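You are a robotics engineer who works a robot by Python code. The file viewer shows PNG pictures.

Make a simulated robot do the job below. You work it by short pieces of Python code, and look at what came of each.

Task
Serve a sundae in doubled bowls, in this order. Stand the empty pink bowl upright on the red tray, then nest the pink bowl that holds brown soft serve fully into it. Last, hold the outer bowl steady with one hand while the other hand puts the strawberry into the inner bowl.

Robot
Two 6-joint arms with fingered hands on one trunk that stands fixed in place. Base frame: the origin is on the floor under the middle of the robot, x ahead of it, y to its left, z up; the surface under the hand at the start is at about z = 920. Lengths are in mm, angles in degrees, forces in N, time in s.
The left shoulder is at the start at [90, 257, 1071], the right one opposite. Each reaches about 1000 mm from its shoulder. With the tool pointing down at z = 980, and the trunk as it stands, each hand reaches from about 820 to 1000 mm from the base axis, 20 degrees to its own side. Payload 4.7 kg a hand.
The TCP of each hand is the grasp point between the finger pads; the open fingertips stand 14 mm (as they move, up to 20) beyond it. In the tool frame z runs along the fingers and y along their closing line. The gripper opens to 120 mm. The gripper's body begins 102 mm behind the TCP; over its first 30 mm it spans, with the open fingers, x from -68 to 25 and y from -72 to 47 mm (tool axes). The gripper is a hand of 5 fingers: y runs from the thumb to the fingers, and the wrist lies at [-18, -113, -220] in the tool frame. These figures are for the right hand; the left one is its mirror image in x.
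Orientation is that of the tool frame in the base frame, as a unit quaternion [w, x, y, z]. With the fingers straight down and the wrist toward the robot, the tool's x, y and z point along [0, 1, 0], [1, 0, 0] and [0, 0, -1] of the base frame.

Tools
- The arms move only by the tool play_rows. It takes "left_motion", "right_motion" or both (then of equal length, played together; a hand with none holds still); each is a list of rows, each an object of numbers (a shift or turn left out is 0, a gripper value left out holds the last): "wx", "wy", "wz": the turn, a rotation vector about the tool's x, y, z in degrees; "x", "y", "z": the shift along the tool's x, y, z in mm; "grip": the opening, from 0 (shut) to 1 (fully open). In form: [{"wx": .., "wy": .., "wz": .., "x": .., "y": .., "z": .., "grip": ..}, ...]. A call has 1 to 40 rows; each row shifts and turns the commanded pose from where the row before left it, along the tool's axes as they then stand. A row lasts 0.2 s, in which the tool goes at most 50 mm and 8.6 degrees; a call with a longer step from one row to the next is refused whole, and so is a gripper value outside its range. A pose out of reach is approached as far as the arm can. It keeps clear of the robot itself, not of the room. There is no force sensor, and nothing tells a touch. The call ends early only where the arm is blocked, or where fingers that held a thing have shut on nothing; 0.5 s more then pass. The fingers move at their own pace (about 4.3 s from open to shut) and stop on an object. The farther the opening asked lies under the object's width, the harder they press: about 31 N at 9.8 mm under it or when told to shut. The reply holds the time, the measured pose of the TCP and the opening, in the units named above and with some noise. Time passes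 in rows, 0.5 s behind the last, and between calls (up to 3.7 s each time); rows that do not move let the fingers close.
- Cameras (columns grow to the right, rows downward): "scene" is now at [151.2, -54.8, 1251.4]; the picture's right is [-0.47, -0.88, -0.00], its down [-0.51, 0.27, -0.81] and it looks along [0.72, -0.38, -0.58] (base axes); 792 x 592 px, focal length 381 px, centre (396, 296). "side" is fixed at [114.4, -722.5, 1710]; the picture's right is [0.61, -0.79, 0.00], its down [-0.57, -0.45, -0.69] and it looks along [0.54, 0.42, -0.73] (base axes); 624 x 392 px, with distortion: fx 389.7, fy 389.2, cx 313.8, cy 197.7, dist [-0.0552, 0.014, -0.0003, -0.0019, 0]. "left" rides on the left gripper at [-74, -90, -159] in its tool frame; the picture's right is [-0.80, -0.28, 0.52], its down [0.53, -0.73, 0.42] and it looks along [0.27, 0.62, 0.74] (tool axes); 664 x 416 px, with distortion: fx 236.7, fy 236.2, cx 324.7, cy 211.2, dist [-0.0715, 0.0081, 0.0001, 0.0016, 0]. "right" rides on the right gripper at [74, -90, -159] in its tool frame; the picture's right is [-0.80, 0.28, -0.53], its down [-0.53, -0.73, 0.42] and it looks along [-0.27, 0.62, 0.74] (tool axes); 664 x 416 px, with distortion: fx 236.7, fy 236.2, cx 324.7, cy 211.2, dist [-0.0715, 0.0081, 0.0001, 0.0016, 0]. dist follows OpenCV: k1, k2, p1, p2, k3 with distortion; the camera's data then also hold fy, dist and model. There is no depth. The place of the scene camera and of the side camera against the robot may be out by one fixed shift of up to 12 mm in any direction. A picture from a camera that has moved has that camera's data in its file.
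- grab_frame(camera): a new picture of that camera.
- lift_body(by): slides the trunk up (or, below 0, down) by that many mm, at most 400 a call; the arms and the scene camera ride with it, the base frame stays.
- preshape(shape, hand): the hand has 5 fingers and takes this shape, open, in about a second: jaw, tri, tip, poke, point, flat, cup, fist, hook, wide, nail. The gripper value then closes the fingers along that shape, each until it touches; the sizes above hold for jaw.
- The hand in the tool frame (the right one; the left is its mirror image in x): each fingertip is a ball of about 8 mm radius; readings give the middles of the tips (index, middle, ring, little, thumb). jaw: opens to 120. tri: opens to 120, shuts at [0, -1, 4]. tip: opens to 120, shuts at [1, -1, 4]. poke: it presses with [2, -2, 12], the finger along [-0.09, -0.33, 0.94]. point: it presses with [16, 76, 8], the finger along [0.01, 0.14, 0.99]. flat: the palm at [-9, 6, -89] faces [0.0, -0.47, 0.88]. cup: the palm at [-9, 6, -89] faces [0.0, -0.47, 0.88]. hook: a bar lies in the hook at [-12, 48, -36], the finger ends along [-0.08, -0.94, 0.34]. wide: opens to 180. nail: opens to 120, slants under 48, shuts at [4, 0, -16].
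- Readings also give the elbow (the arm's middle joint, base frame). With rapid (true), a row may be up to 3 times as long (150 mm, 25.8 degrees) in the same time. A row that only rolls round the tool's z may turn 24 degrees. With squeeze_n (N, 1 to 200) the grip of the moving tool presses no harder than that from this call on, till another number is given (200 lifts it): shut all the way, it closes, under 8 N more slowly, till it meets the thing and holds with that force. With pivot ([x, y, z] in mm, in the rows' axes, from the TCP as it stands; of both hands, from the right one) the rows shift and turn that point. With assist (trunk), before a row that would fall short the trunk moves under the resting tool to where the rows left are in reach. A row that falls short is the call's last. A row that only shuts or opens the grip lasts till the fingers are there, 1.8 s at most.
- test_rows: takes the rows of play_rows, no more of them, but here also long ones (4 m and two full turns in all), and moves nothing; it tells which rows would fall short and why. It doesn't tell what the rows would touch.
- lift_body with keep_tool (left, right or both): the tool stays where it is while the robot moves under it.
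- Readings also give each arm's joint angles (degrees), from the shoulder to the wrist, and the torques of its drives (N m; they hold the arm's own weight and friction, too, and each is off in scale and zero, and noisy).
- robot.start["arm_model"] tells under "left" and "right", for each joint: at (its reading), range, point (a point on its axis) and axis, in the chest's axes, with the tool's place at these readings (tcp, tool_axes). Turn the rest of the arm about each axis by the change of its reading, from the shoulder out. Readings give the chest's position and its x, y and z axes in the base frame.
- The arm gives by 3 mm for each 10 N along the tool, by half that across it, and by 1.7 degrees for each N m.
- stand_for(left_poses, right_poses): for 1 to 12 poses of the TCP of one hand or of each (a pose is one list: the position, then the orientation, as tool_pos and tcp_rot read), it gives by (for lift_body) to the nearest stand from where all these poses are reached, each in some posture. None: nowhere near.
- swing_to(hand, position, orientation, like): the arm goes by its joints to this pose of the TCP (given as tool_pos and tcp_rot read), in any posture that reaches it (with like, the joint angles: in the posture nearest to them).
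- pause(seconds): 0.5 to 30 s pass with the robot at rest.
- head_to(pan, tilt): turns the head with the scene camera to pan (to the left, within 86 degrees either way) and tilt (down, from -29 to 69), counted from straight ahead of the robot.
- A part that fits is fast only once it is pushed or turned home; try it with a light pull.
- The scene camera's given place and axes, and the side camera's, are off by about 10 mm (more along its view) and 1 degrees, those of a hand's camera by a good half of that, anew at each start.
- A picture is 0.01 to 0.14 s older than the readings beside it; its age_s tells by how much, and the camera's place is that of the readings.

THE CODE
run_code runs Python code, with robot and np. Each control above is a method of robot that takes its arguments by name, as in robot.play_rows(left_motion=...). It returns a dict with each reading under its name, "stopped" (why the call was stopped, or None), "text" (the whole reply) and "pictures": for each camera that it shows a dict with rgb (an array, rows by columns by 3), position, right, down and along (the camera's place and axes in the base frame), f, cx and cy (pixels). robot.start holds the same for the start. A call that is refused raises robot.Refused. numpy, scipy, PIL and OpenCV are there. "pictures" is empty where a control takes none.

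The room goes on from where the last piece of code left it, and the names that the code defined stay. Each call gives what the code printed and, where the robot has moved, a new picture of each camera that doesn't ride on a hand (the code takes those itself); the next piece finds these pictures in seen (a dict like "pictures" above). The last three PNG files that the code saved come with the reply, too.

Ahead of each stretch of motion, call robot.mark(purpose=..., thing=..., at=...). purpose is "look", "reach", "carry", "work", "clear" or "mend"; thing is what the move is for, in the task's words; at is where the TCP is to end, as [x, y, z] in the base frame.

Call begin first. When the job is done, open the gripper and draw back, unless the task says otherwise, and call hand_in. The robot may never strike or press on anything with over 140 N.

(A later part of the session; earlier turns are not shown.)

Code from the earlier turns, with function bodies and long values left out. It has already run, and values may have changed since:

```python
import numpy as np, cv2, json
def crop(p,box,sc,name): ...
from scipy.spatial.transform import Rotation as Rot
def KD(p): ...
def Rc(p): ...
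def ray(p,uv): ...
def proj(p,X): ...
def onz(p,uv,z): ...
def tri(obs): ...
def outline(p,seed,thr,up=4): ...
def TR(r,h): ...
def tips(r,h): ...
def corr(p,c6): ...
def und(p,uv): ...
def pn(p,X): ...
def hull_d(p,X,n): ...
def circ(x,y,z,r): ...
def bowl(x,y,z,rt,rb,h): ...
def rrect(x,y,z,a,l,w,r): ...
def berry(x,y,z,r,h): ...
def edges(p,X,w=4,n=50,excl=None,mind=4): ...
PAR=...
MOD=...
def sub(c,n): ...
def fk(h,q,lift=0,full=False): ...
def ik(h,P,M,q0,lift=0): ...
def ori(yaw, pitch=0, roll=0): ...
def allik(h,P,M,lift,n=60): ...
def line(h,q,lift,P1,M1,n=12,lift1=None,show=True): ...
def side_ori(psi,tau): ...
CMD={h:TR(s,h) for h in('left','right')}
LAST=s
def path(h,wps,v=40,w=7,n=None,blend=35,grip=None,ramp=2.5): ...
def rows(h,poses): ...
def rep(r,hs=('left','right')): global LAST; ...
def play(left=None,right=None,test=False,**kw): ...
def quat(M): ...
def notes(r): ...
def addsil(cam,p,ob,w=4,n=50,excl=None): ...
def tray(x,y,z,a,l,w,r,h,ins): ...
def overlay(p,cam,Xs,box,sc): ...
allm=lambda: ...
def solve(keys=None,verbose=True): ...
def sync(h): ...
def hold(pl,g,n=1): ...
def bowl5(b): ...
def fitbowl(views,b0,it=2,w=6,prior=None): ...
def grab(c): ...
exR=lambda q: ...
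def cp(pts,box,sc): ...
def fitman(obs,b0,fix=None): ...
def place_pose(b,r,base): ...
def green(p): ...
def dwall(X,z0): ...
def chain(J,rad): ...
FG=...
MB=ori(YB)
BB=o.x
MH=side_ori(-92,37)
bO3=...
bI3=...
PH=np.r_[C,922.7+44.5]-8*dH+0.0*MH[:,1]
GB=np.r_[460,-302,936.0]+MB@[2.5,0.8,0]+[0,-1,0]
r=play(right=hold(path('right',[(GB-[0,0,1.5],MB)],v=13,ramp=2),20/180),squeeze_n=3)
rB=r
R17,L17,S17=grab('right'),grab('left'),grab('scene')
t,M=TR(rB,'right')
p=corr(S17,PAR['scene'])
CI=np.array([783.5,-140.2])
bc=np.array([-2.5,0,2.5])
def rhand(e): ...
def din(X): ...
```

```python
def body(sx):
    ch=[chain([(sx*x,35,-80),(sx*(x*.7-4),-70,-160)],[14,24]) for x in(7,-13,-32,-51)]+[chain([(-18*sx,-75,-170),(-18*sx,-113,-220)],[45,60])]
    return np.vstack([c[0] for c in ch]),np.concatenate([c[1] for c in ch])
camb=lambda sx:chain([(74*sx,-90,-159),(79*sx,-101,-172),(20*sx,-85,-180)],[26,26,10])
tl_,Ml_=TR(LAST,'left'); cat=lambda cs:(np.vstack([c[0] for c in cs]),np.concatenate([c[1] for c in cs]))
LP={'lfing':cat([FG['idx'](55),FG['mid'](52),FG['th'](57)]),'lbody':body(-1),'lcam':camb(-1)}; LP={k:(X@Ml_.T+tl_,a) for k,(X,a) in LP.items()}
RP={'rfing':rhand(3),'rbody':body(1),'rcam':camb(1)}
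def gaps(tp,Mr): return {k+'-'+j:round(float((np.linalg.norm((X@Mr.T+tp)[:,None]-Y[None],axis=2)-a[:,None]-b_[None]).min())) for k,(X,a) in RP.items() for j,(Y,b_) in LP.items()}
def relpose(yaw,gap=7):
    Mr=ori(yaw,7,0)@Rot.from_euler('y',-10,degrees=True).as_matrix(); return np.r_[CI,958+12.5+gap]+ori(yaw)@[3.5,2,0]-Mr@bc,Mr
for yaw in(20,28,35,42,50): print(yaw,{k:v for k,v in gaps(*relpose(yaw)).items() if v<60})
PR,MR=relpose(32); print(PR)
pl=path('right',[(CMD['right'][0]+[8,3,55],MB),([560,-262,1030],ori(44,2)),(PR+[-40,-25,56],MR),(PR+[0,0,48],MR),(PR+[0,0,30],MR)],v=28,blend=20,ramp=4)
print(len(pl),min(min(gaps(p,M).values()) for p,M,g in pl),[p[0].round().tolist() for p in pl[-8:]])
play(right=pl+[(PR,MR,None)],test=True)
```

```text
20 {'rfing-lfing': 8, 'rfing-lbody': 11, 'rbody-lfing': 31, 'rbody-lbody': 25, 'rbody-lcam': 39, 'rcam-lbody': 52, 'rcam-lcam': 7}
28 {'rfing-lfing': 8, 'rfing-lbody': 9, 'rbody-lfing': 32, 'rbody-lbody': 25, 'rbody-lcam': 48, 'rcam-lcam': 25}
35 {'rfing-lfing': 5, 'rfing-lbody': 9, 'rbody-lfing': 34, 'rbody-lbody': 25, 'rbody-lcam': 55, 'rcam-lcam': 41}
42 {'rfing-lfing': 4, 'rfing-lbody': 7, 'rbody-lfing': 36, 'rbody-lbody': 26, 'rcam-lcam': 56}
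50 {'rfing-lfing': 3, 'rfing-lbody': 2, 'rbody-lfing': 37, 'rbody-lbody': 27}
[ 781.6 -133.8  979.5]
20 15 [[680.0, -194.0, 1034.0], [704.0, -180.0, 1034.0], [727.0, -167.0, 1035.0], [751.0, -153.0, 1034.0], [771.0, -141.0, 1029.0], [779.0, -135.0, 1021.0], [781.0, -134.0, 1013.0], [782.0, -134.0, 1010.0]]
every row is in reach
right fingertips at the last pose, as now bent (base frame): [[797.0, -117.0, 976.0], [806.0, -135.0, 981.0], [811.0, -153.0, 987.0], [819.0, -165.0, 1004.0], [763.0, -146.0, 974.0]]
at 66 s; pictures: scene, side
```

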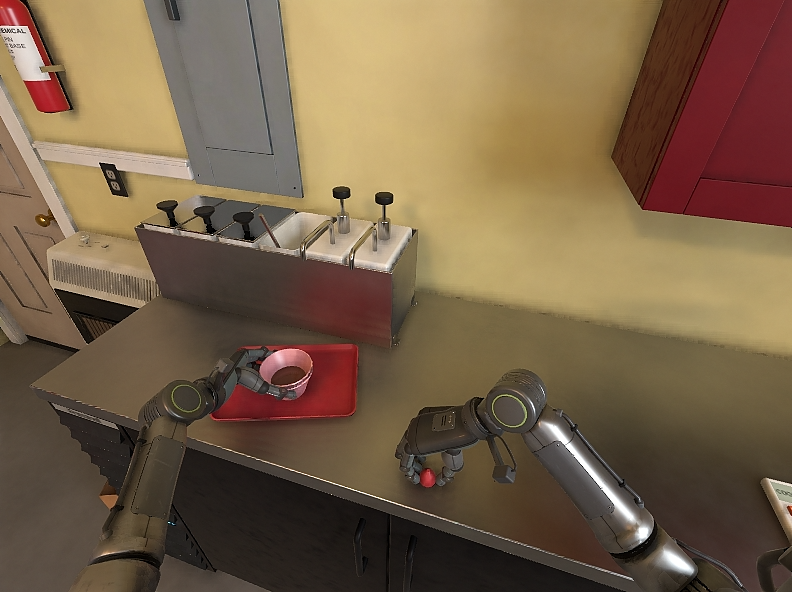

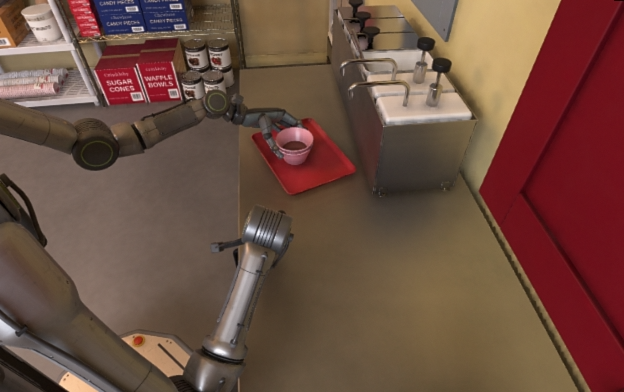

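```python
robot.mark(purpose='carry',thing='strawberry',at=PR.tolist())
r=play(right=pl); notes(r); rep(r,['left']); r18=r
R18,L18,D18=grab('right'),grab('left'),grab('side')
overlay(R18,'right',[circ(*CI,994.8,54.5),tips(r,'right')],(150,100,450,400),3).save('a.png'); overlay(L18,'left',[circ(*CI,994.8,54.5),tips(r,'right')],(220,100,520,400),4).save('b.png'); overlay(D18,'side',[],(210,70,350,200),7).save('c.png')
```

```text
t 70.3 stopped None chest [7.6, -1.7, 1399.6]
right [ 782.5 -133.7 1008.8] off [ 0.9  0.1 -0.7] rot [-0.2  0.1 -0.1] w 24.7 
  q [37.1, 1.7, 0.0, 86.1, 11.5, -76.6, -21.7] tq [25.96, 1.83, -0.22, 10.11, 0.25, 1.57, 0.01] 
  tips [[7.1, 19.4, 3.3], [-12.4, 18.7, 5.4], [-31.5, 14.2, -0.1], [-49.5, 15.8, -13.6], [0.3, -23.2, 2.7]]
[]
t 70.3 stopped None chest [7.6, -1.7, 1399.6]
left [ 786.  -131.2  966.6] off [ 2.   1.4 -0.6] rot [-0.2 -0.1  0.1] w 89.9 
  q [41.3, -9.7, 0.0, 55.3, 37.2, -44.6, 17.6] tq [24.82, -0.44, 0.89, 9.95, 1.34, 1.42, -0.17] 
  tips [[-7.4, 55.1, 5.7], [13.3, 52.3, 5.0], [31.4, 47.7, 0.1], [49.8, 46.6, -13.0], [-0.5, -55.6, 3.2]]
at 70 s; pictures: scene, side, a.png, b.png, c.png
```

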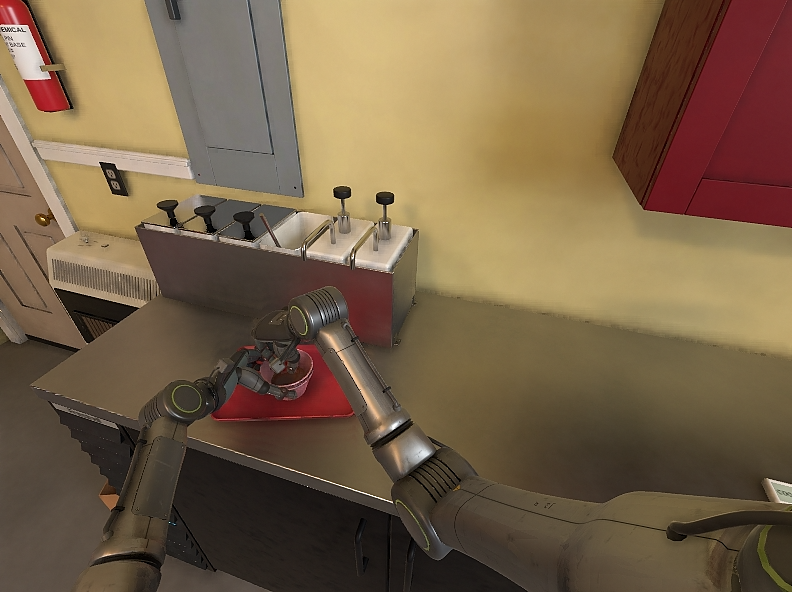

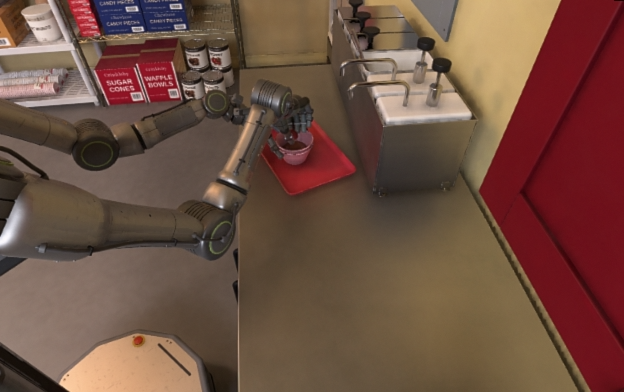

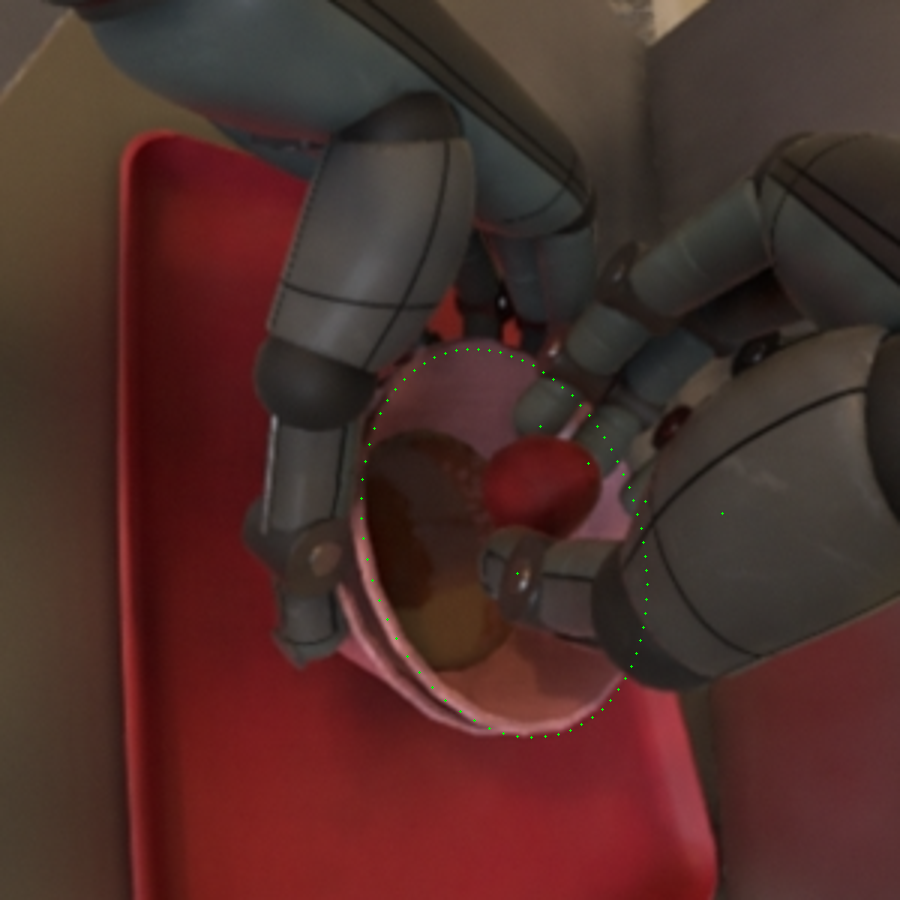

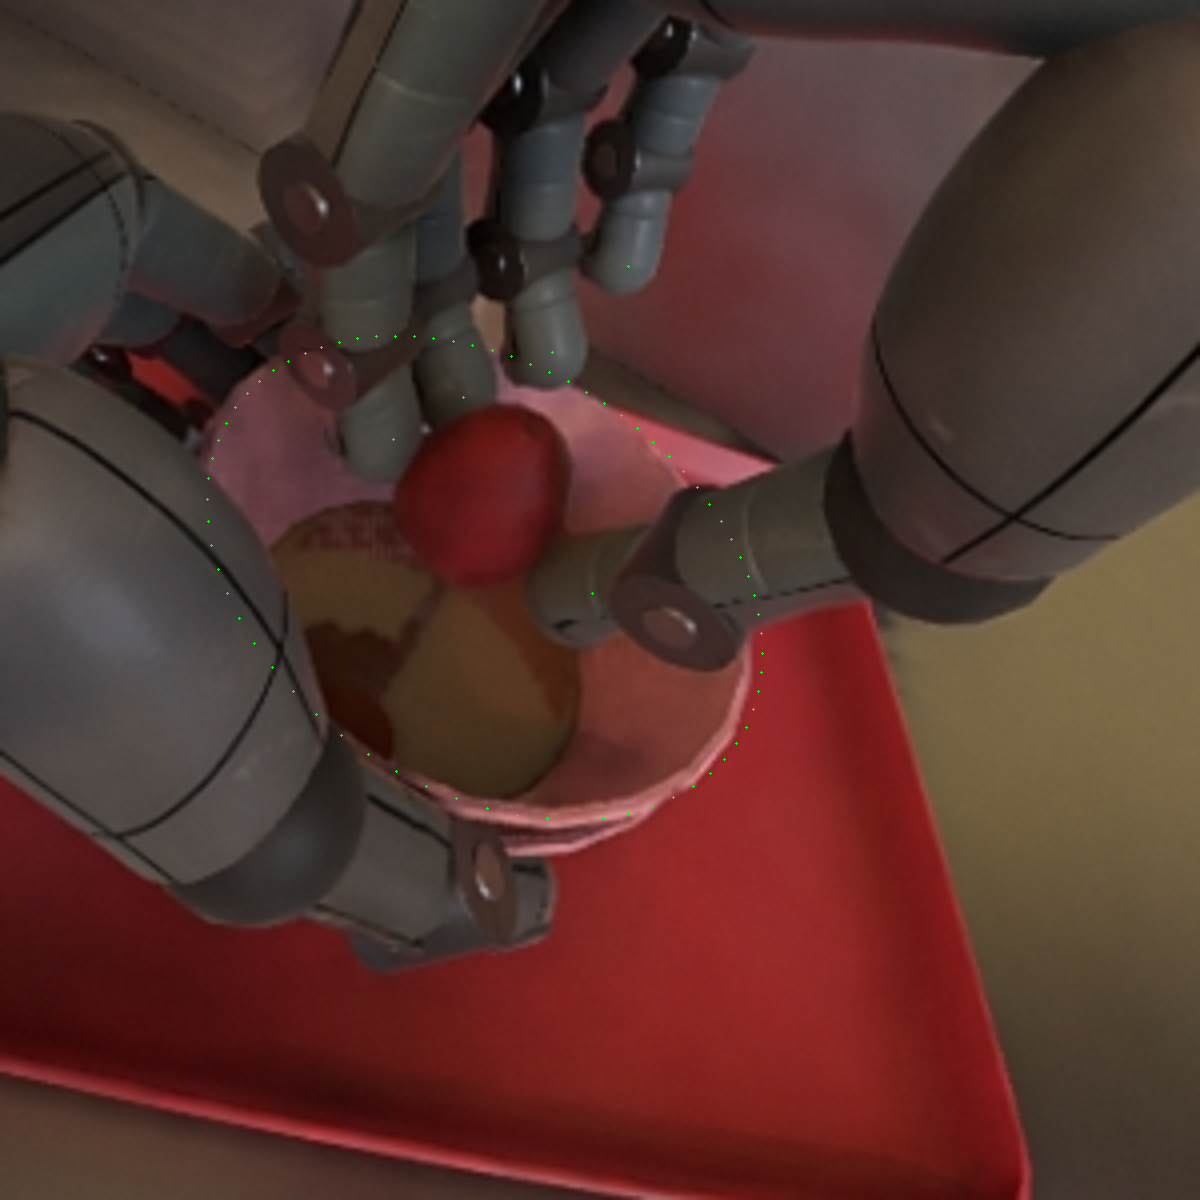

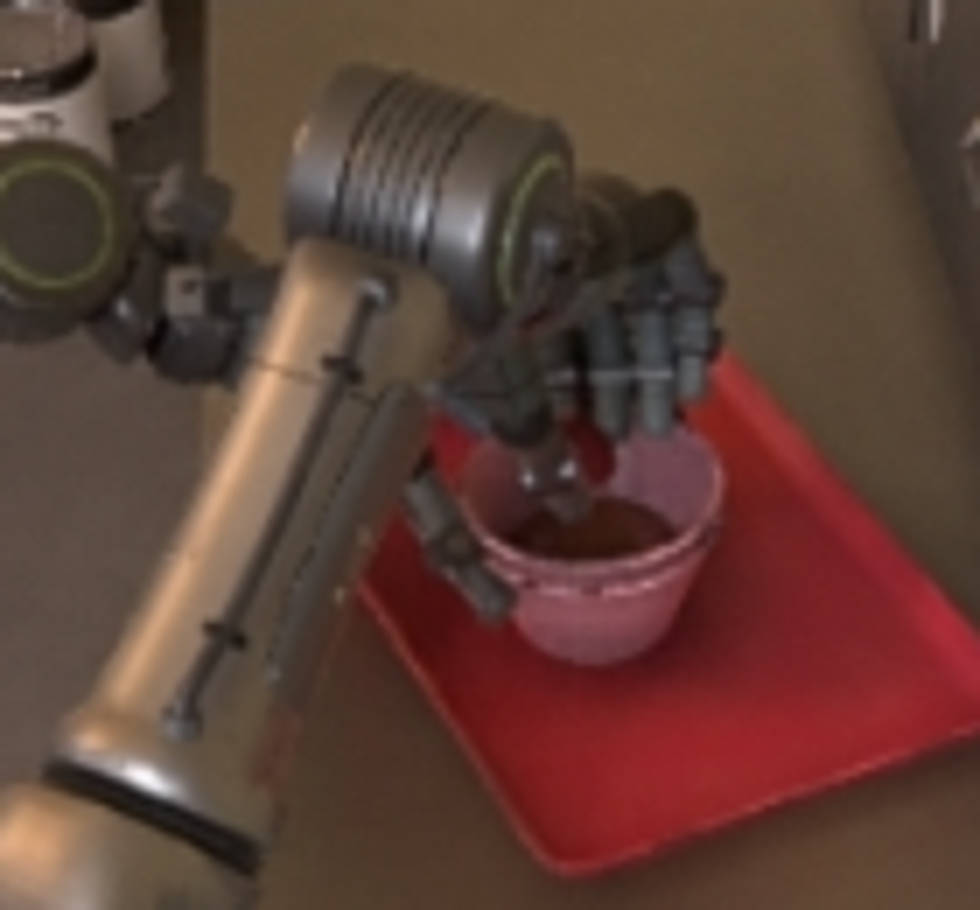

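```python
PR2=PR+[-1.3,1.0,-0.5]
robot.mark(purpose='carry',thing='strawberry',at=PR2.tolist())
r=play(right=path('right',[(PR2,MR)],n=6,ramp=2.5)); notes(r); rep(r,['left'])
R19,L19,D19=grab('right'),grab('left'),grab('side')
overlay(R19,'right',[tips(r,'right')],(150,100,450,400),3).save('a.png'); overlay(L19,'left',[tips(r,'right')],(220,100,520,400),4).save('b.png'); overlay(D19,'side',[],(210,70,350,200),7).save('c.png')
```

```text
t 72.1 stopped None chest [7.6, -1.7, 1399.6]
right [ 781.7 -131.5  978.5] off [ 1.4  1.3 -0.5] rot [-0.2  0.1 -0.1] w 24.6 
  q [35.4, 0.9, 0.0, 83.5, 11.0, -72.4, -23.0] tq [25.64, 1.16, -0.22, 10.35, 0.2, 1.42, 0.04] 
  tips [[7.1, 19.4, 3.3], [-12.4, 18.7, 5.4], [-31.5, 14.2, -0.1], [-49.5, 15.8, -13.6], [0.3, -23.2, 2.7]]
[]
t 72.1 stopped None chest [7.6, -1.7, 1399.6]
left [ 786.1 -131.3  966.6] off [ 2.1  1.3 -0.6] rot [-0.2 -0.1  0.1] w 91.8 
  q [41.3, -9.7, 0.0, 55.3, 37.2, -44.6, 17.6] tq [25.32, 0.0, 0.87, 10.12, 1.26, 1.32, -0.13] 
  tips [[-7.4, 55.1, 5.7], [13.3, 52.3, 5.0], [31.4, 47.7, 0.1], [49.8, 46.6, -13.0], [0.2, -56.8, 3.5]]
at 72 s; pictures: scene, side, a.png, b.png, c.png
```

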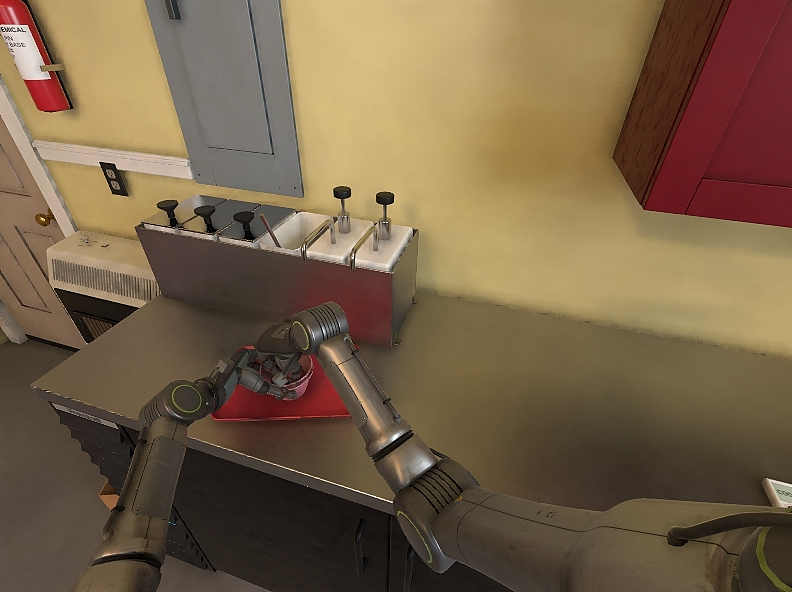

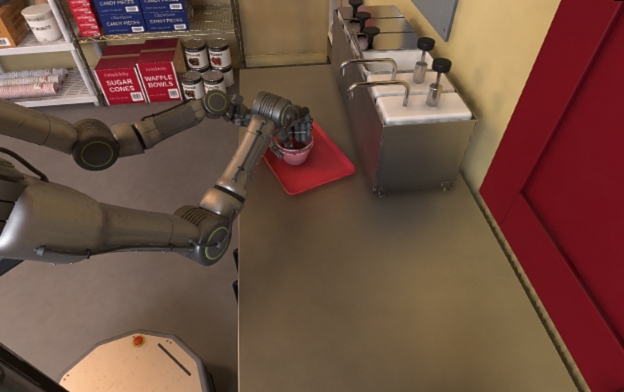

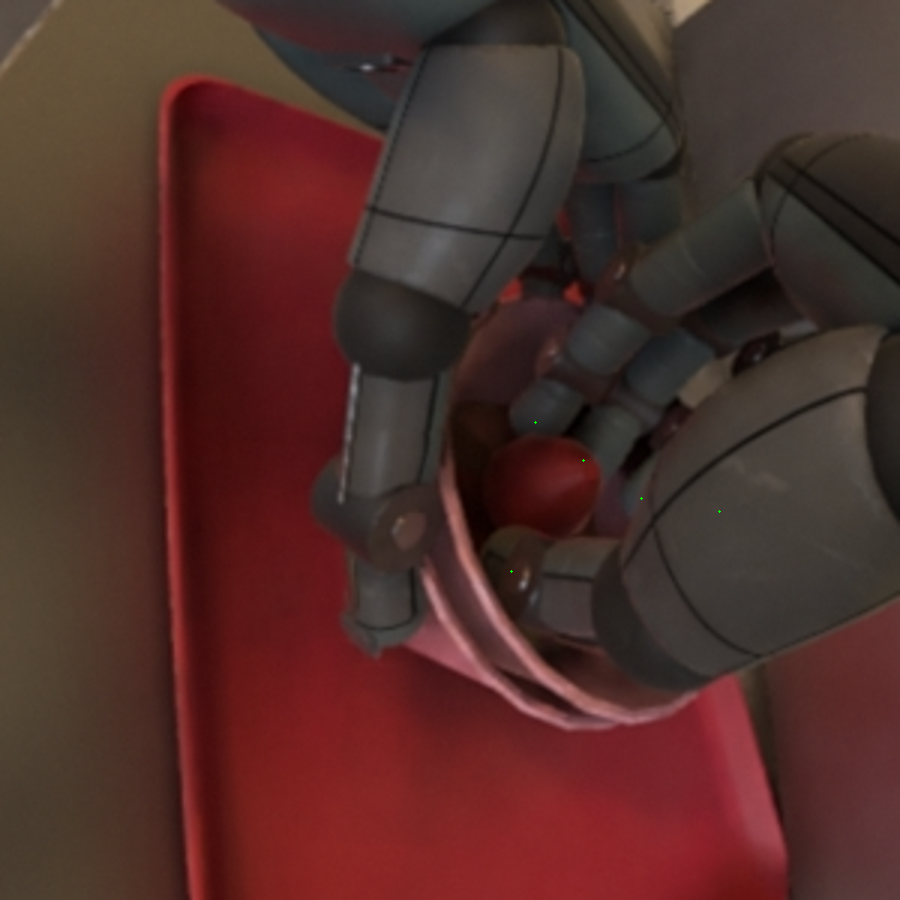

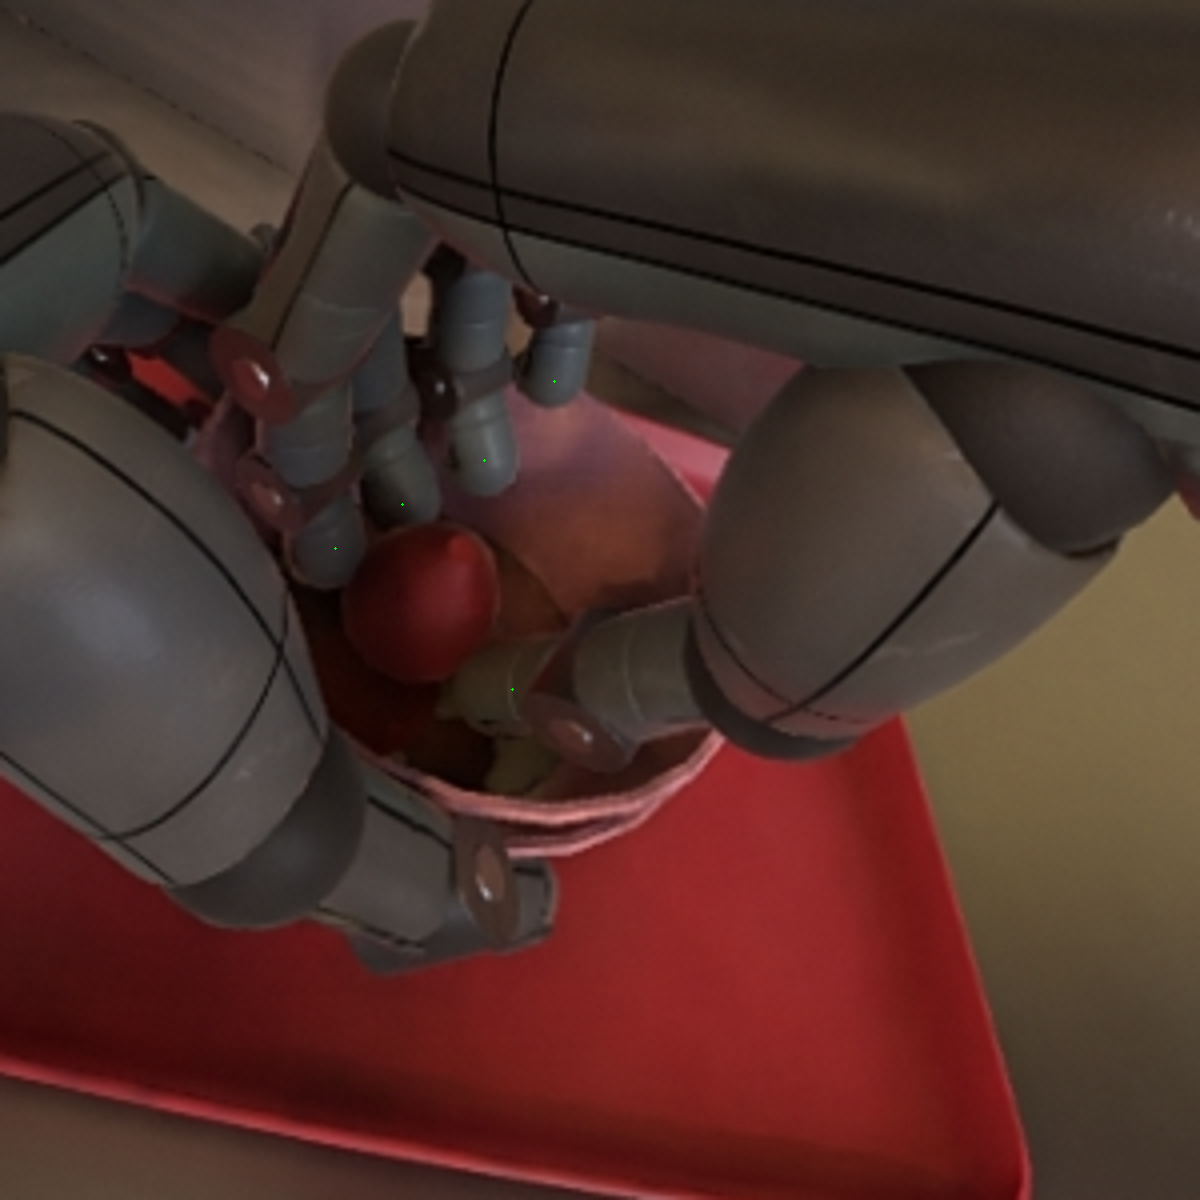

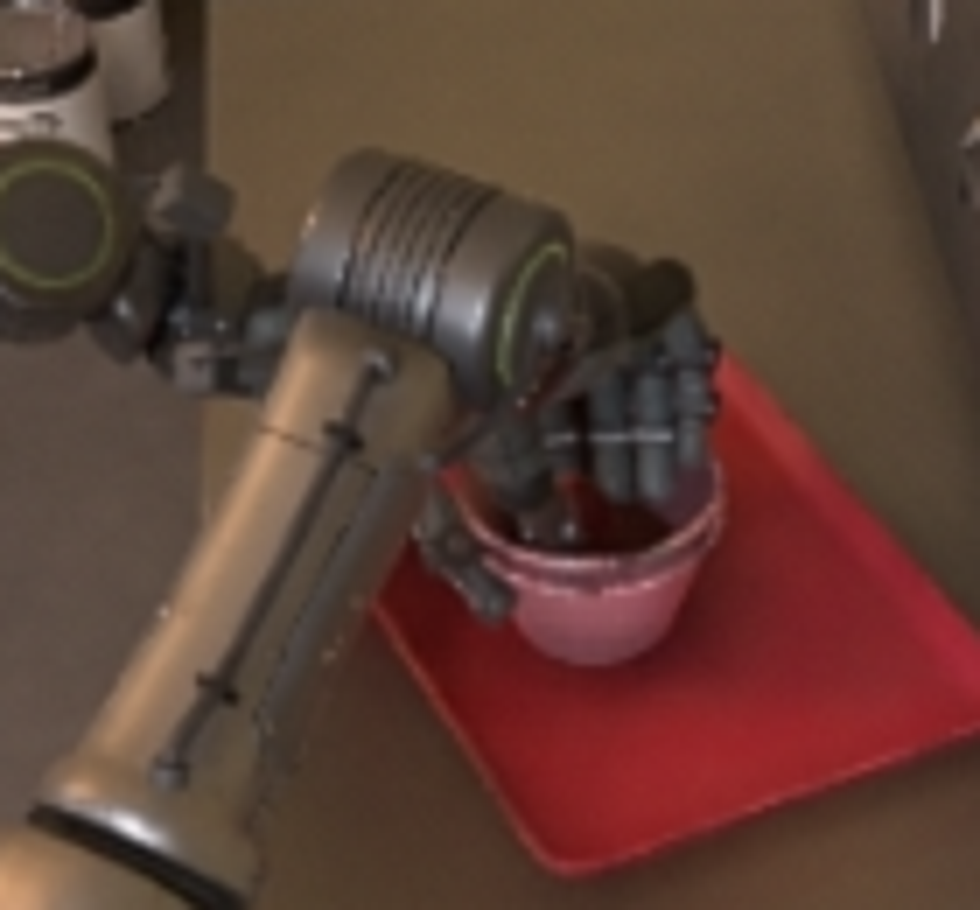

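```python
robot.mark(purpose='clear',thing='strawberry',at=PR2.tolist())
r=play(right=[(PR2,MR,34/180)]); notes(r); rep(r,['left'])
R20,L20=grab('right'),grab('left')
overlay(R20,'right',[tips(r,'right')],(150,100,450,400),3).save('a.png'); overlay(L20,'left',[tips(r,'right')],(220,100,520,400),4).save('b.png')
```

```text
t 74.0 stopped None chest [7.1, -1.7, 1399.7]
right [ 781.4 -133.2  980.2] off [ 1.1 -0.4  1.2] rot [-0.2  0.1 -0.1] w 31.5 
  q [35.5, 0.9, 0.0, 83.7, 11.0, -72.7, -22.9] tq [24.27, 1.43, -0.28, 8.64, 0.39, 1.16, 0.08] 
  tips [[6.9, 23.7, 4.4], [-12.9, 21.1, 4.3], [-31.4, 19.0, 0.0], [-50.1, 21.1, -14.5], [-0.2, -24.1, 3.3]]
[]
t 74.0 stopped None chest [7.1, -1.7, 1399.7]
left [ 786.  -131.1  966.7] off [ 2.   1.5 -0.5] rot [-0.2 -0.1  0.1] w 91.8 
  q [41.3, -9.7, 0.0, 55.2, 37.3, -44.5, 17.6] tq [25.14, -1.38, 0.55, 9.67, 1.48, 1.24, -0.2] 
  tips [[-7.4, 55.1, 5.7], [13.3, 52.3, 5.0], [31.4, 47.7, 0.1], [49.8, 46.6, -13.0], [-0.5, -57.0, 2.5]]
at 74 s; pictures: scene, side, a.png, b.png
```

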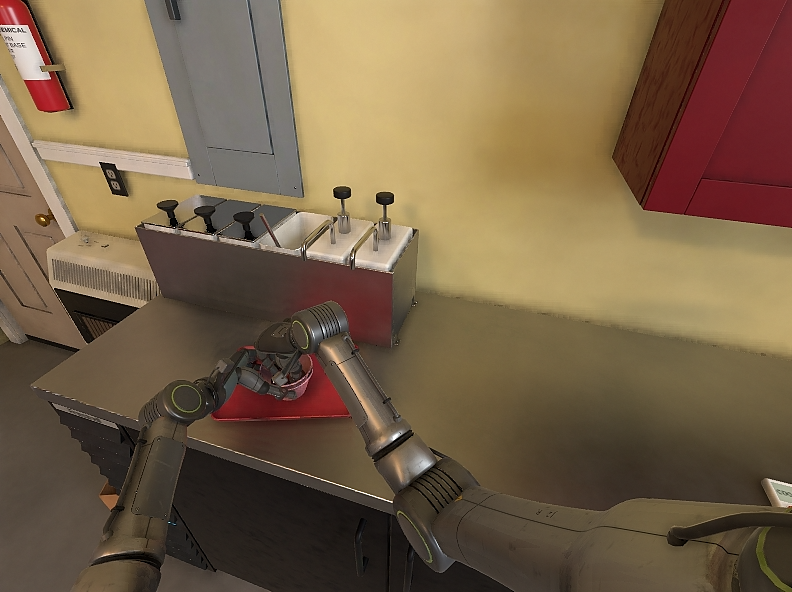

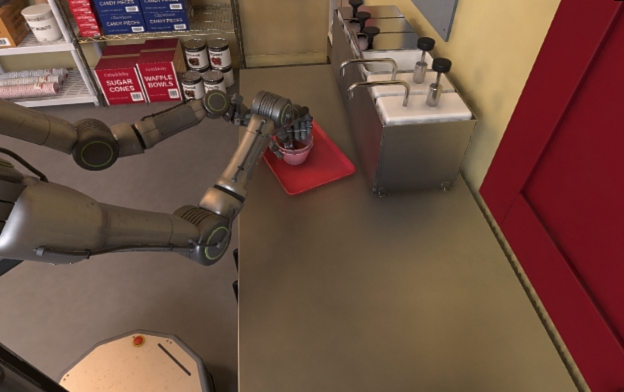

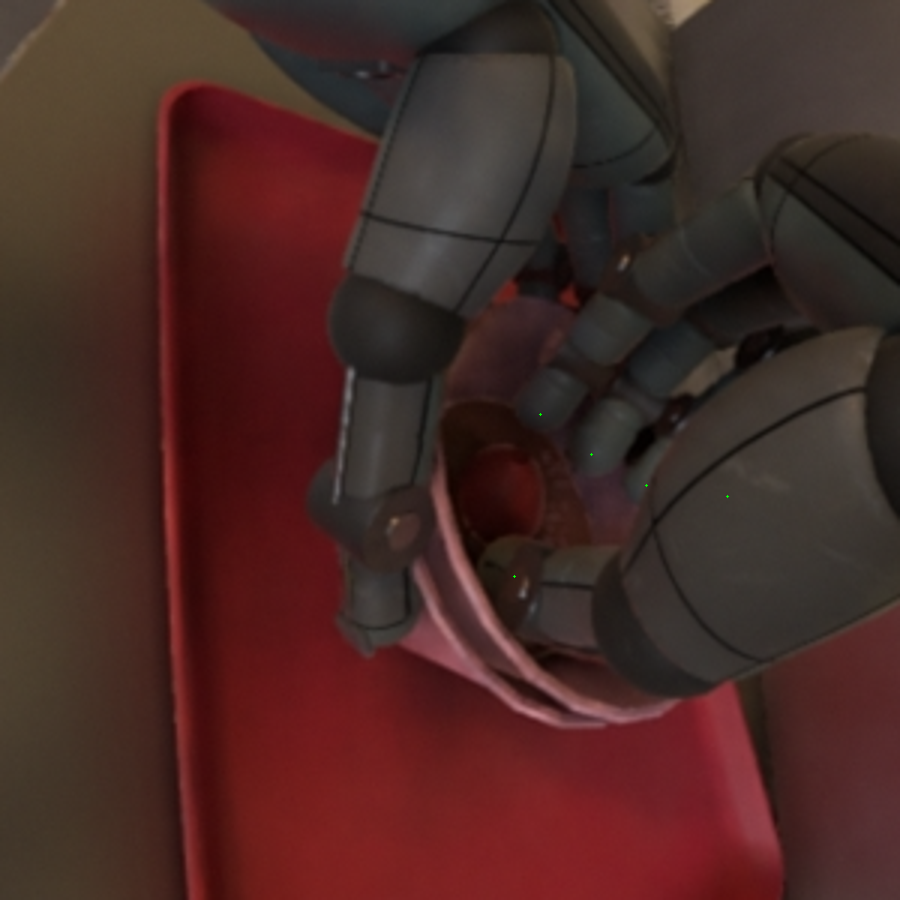

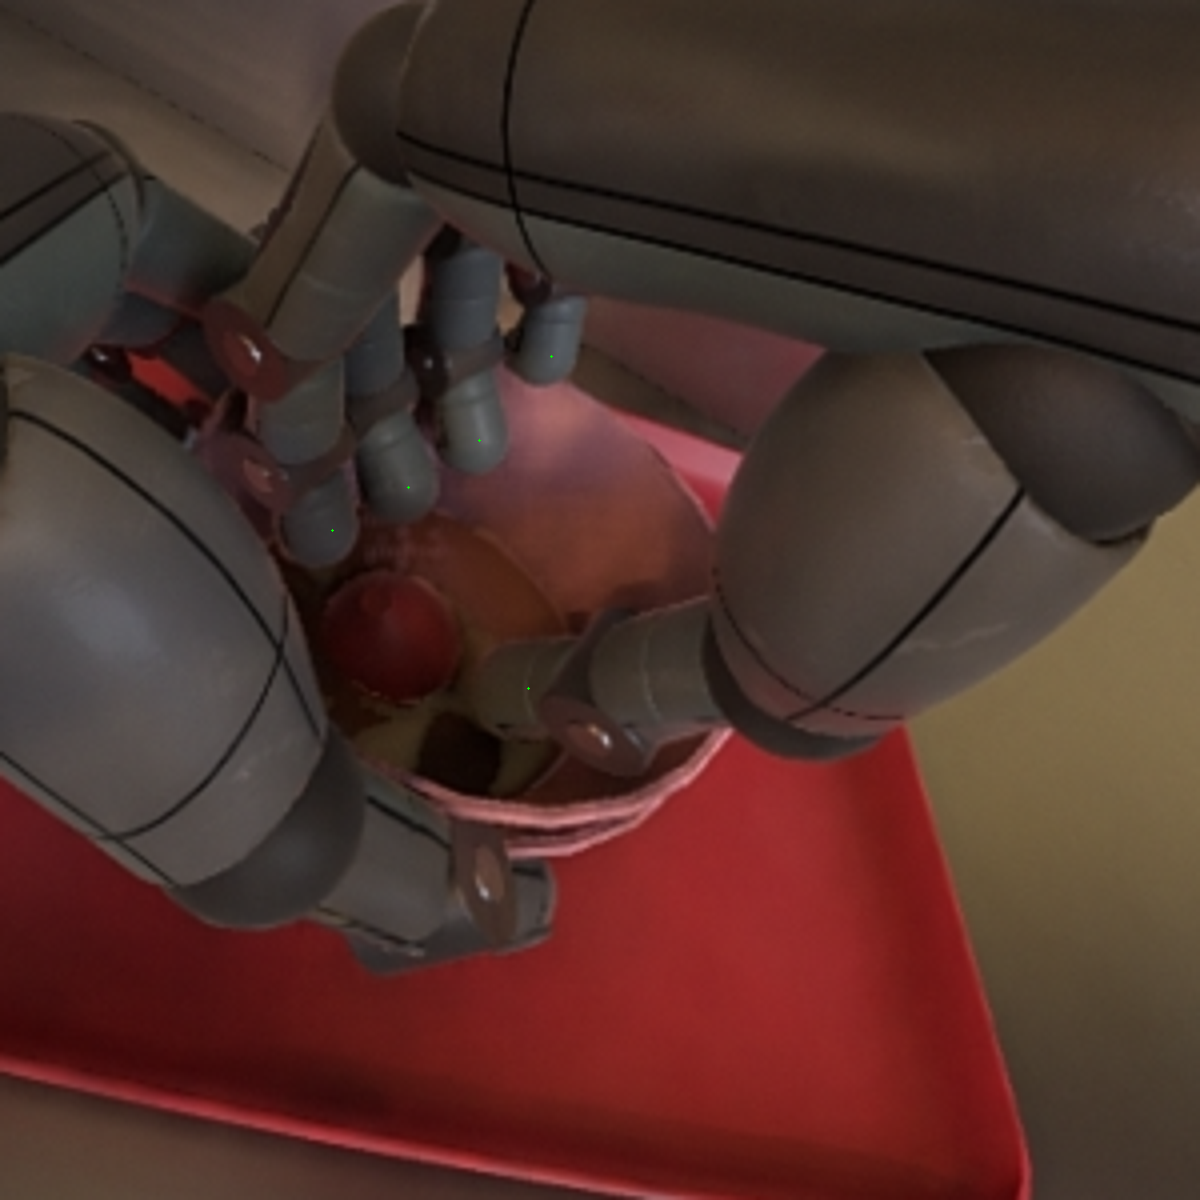

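```python
END=np.array([660,-270,1075.])
pl=path('right',[(PR2+[-1,-1,48],MR),(PR2+[-35,-35,68],MR),(END,MR)],v=26,blend=18,ramp=3.5)
pl=[(p,M,(80/180 if p[2]>1040 else None)) for p,M,g in pl]
robot.mark(purpose='clear',thing='strawberry',at=END.tolist())
r=play(right=pl); notes(r); rep(r,['left']); assert not r['stopped']
L21=grab('left')
ENDL=PH-150*MH[:,2]
robot.mark(purpose='clear',thing='outer bowl',at=ENDL.tolist())
r=play(left=[(PH,MH,136/180)]); notes(r); assert r['left_width']>126
r=play(left=path('left',[(ENDL,MH)],v=26,ramp=3.5)); notes(r)
L22,R22,S22,D22=grab('left'),grab('right'),grab('scene'),grab('side')
overlay(L22,'left',[],(300,180,540,400),4).save('a.png'); overlay(R22,'right',[],(0,0,664,416),2).save('b.png'); overlay(S22,'scene',[MOD['T'](PAR)],(200,320,370,430),6).save('c.png')
```

```text
t 77.3 stopped None chest [6.1, -2.2, 1400.5]
right [ 660.2 -269.5 1075.8] off [0.2 0.5 0.8] rot [-0.1  0.  -0. ] w 79.3 
  q [26.4, 20.9, 0.0, 115.4, 29.9, -92.7, -13.0] tq [20.99, 8.28, -0.16, 7.52, 0.08, 1.42, 0.08] 
  tips [[7.5, 47.6, 5.6], [-12.9, 48.1, 4.8], [-33.2, 49.5, 0.3], [-49.7, 49.9, -13.8], [-0.3, -48.9, 3.4]]
[]
t 77.3 stopped None chest [6.1, -2.2, 1400.5]
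left [ 784.7 -130.8  967.1] off [ 0.7  1.8 -0.1] rot [-0.2 -0.1  0.1] w 91.6 
  q [41.4, -9.7, 0.0, 55.2, 37.4, -44.5, 17.6] tq [24.05, -0.92, 1.17, 10.93, 1.16, 1.35, -0.22] 
  tips [[-7.4, 55.1, 5.7], [13.3, 52.3, 5.0], [31.4, 47.7, 0.1], [49.8, 46.6, -13.0], [-0.5, -57.0, 2.5]]
t 79.2 stopped None chest [6.0, -2.0, 1400.5]
left [ 784.7 -130.7  967.3] off [0.7 1.9 0.1] rot [-0.2 -0.1  0.1] w 136.6 
  q [41.4, -9.7, 0.0, 55.2, 37.4, -44.5, 17.6] tq [23.12, -0.93, 0.73, 9.46, 1.17, 1.3, -0.23] 
  tips [[-6.6, 76.1, -0.6], [13.1, 77.4, 0.0], [33.0, 76.8, -4.8], [51.8, 74.4, -27.0], [-0.4, -76.9, -1.2]]
[]
t 81.6 stopped None chest [5.6, -0.2, 1400.7]
left [ 791.4  -11.6 1058.8] off [3.3 1.3 1.3] rot [-0.2 -0.1  0.1] w 136.6 
  q [39.4, 1.3, 0.0, 74.6, 41.8, -61.5, 26.4] tq [24.62, 3.46, 1.21, 9.19, 1.39, 1.57, -0.32] 
  tips [[-6.6, 76.1, -0.6], [13.1, 77.4, 0.0], [33.0, 76.8, -4.8], [51.8, 74.4, -27.0], [-0.4, -76.9, -1.2]]
[]
at 82 s; pictures: scene, side, a.png, b.png, c.png
```

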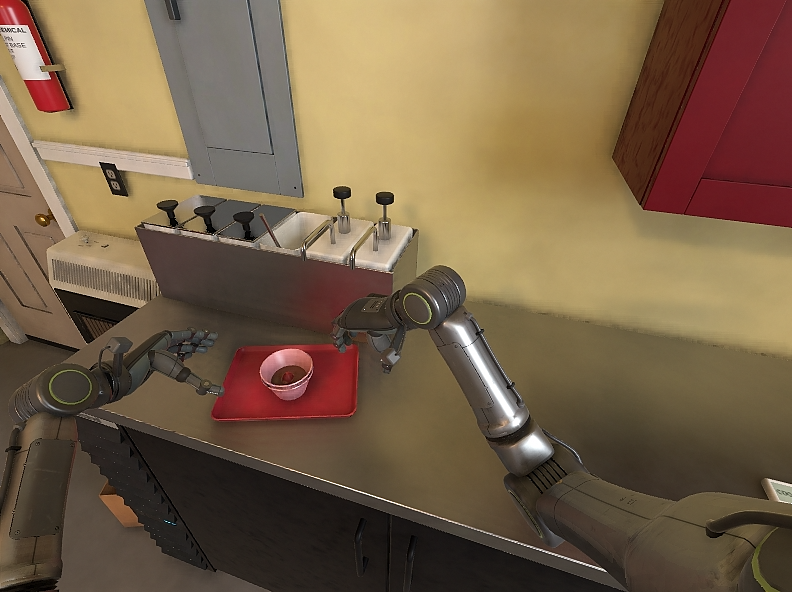

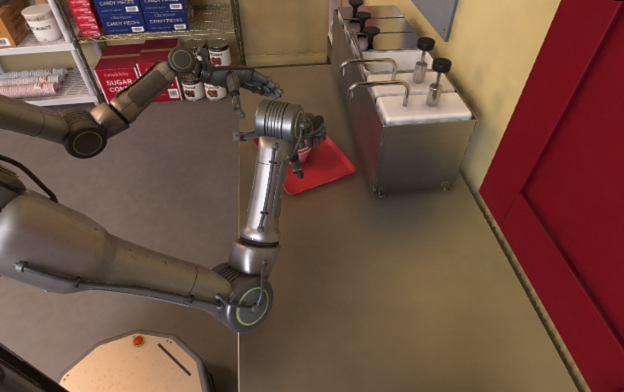

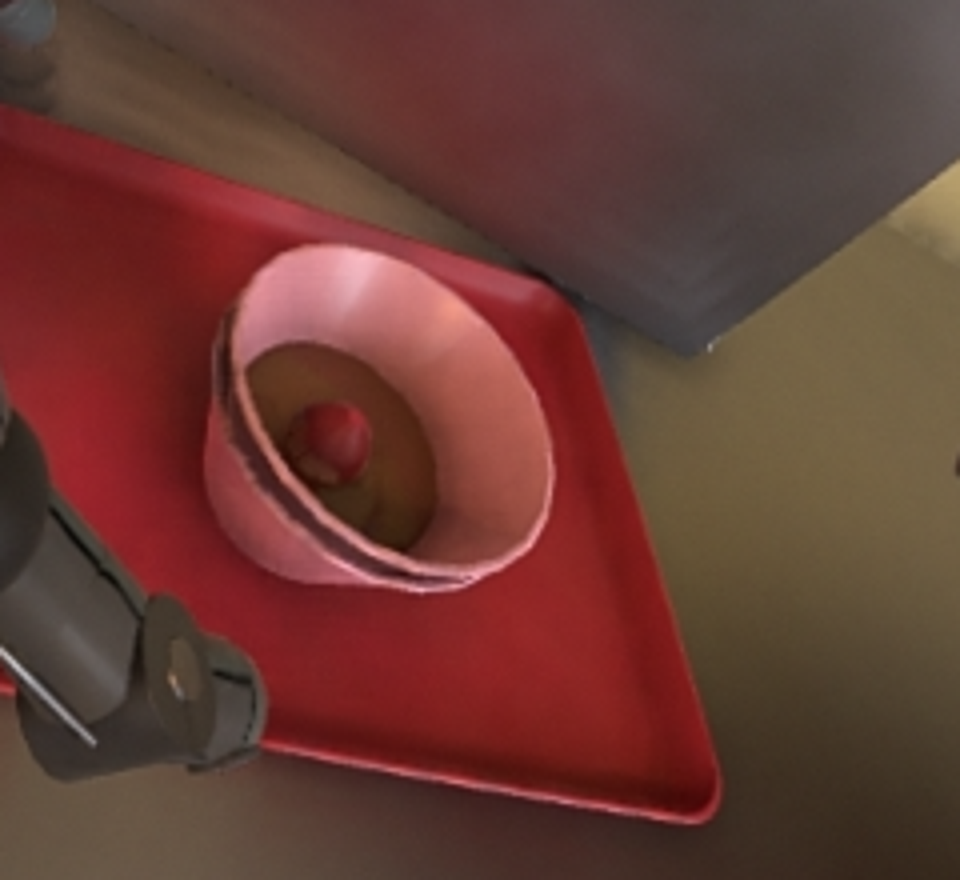

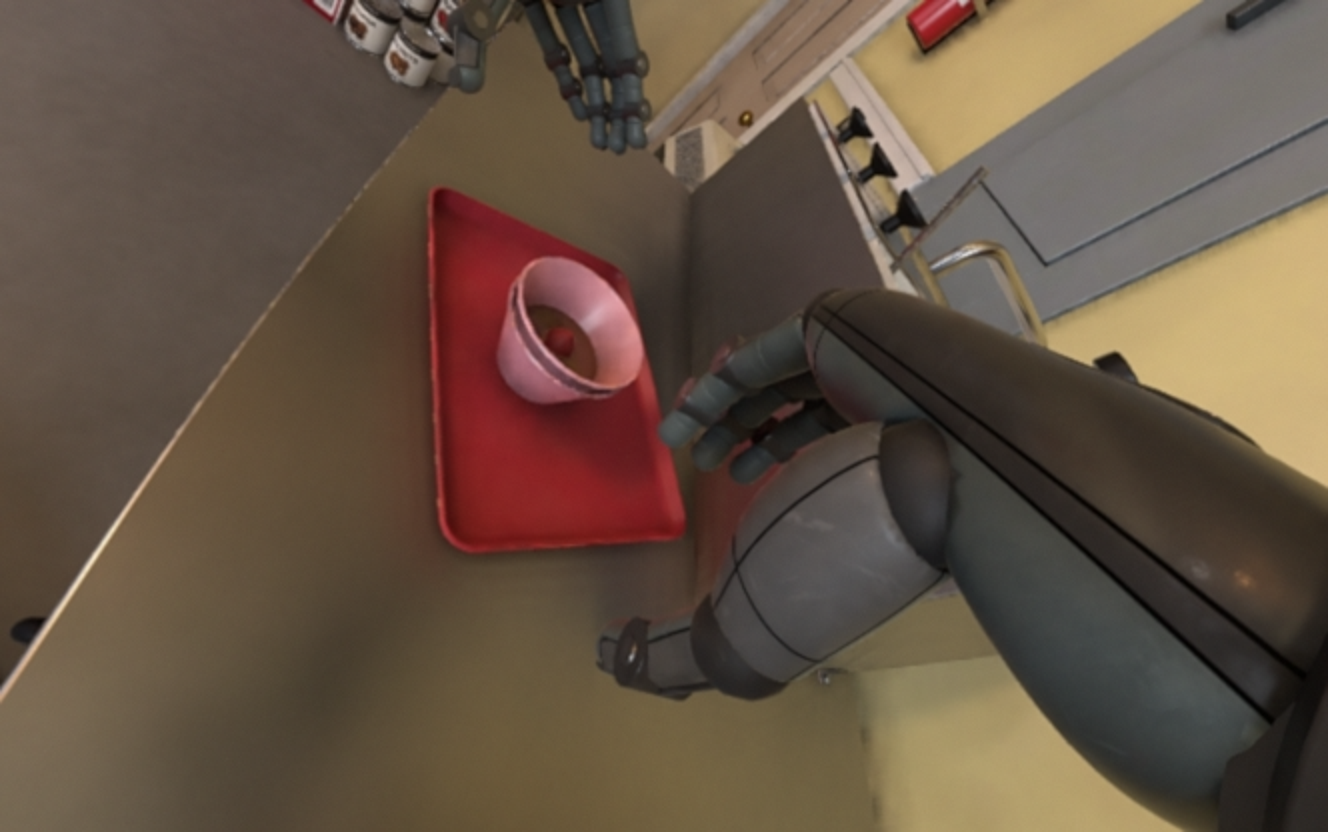

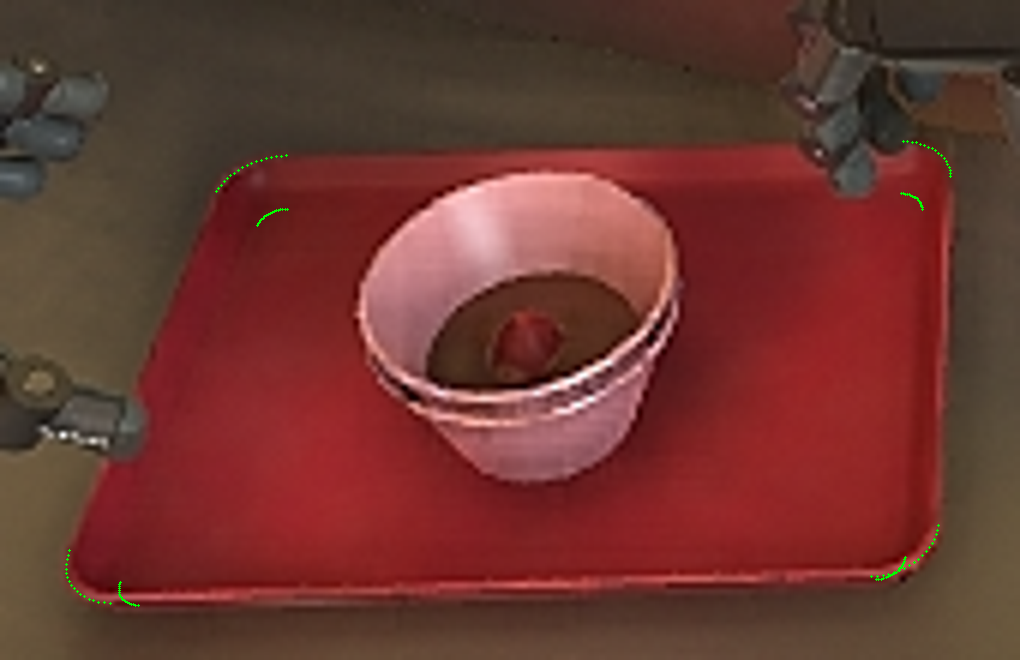

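```python
fI=fitman([('left',L22,cp([(232,350),(245,425),(300,497),(380,559),(450,577),(520,555),(555,478),(535,400),(470,305),(390,255),(320,243),(255,275)],(300,180),4),'rim'),
 ('scene',S22,cp([(359,310),(400,230),(480,181),(560,171),(640,197),(678,265),(640,345),(560,391),(480,401),(400,378)],(200,320),6),'rim')],bI3)
fO=fitman([('left',L22,cp([(213,360),(220,430),(275,512),(350,574),(420,593),(465,585)],(300,180),4),'rim'),
 ('scene',S22,cp([(410,408),(480,427),(560,415),(640,370)],(200,320),6),'rim')],bO3,fix=np.array([9,9,9,.1,.1]))
print(fI[:3]-fO[:3])
```

```text
bowl [ 783.5 -138.2  994.9   -0.4   -1.1] base [ 784.7 -138.6  936.4] zmin 935.8 rms 0.36
bowl [ 783.8 -138.   981.1    0.    -0. ] base [ 783.8 -138.   922.7] zmin 922.7 rms 0.31
[-0.4 -0.2 13.7]
at 82 s; pictures: none, as the robot has not moved
```

Request:
hand_in()

```text
Handed in.
```

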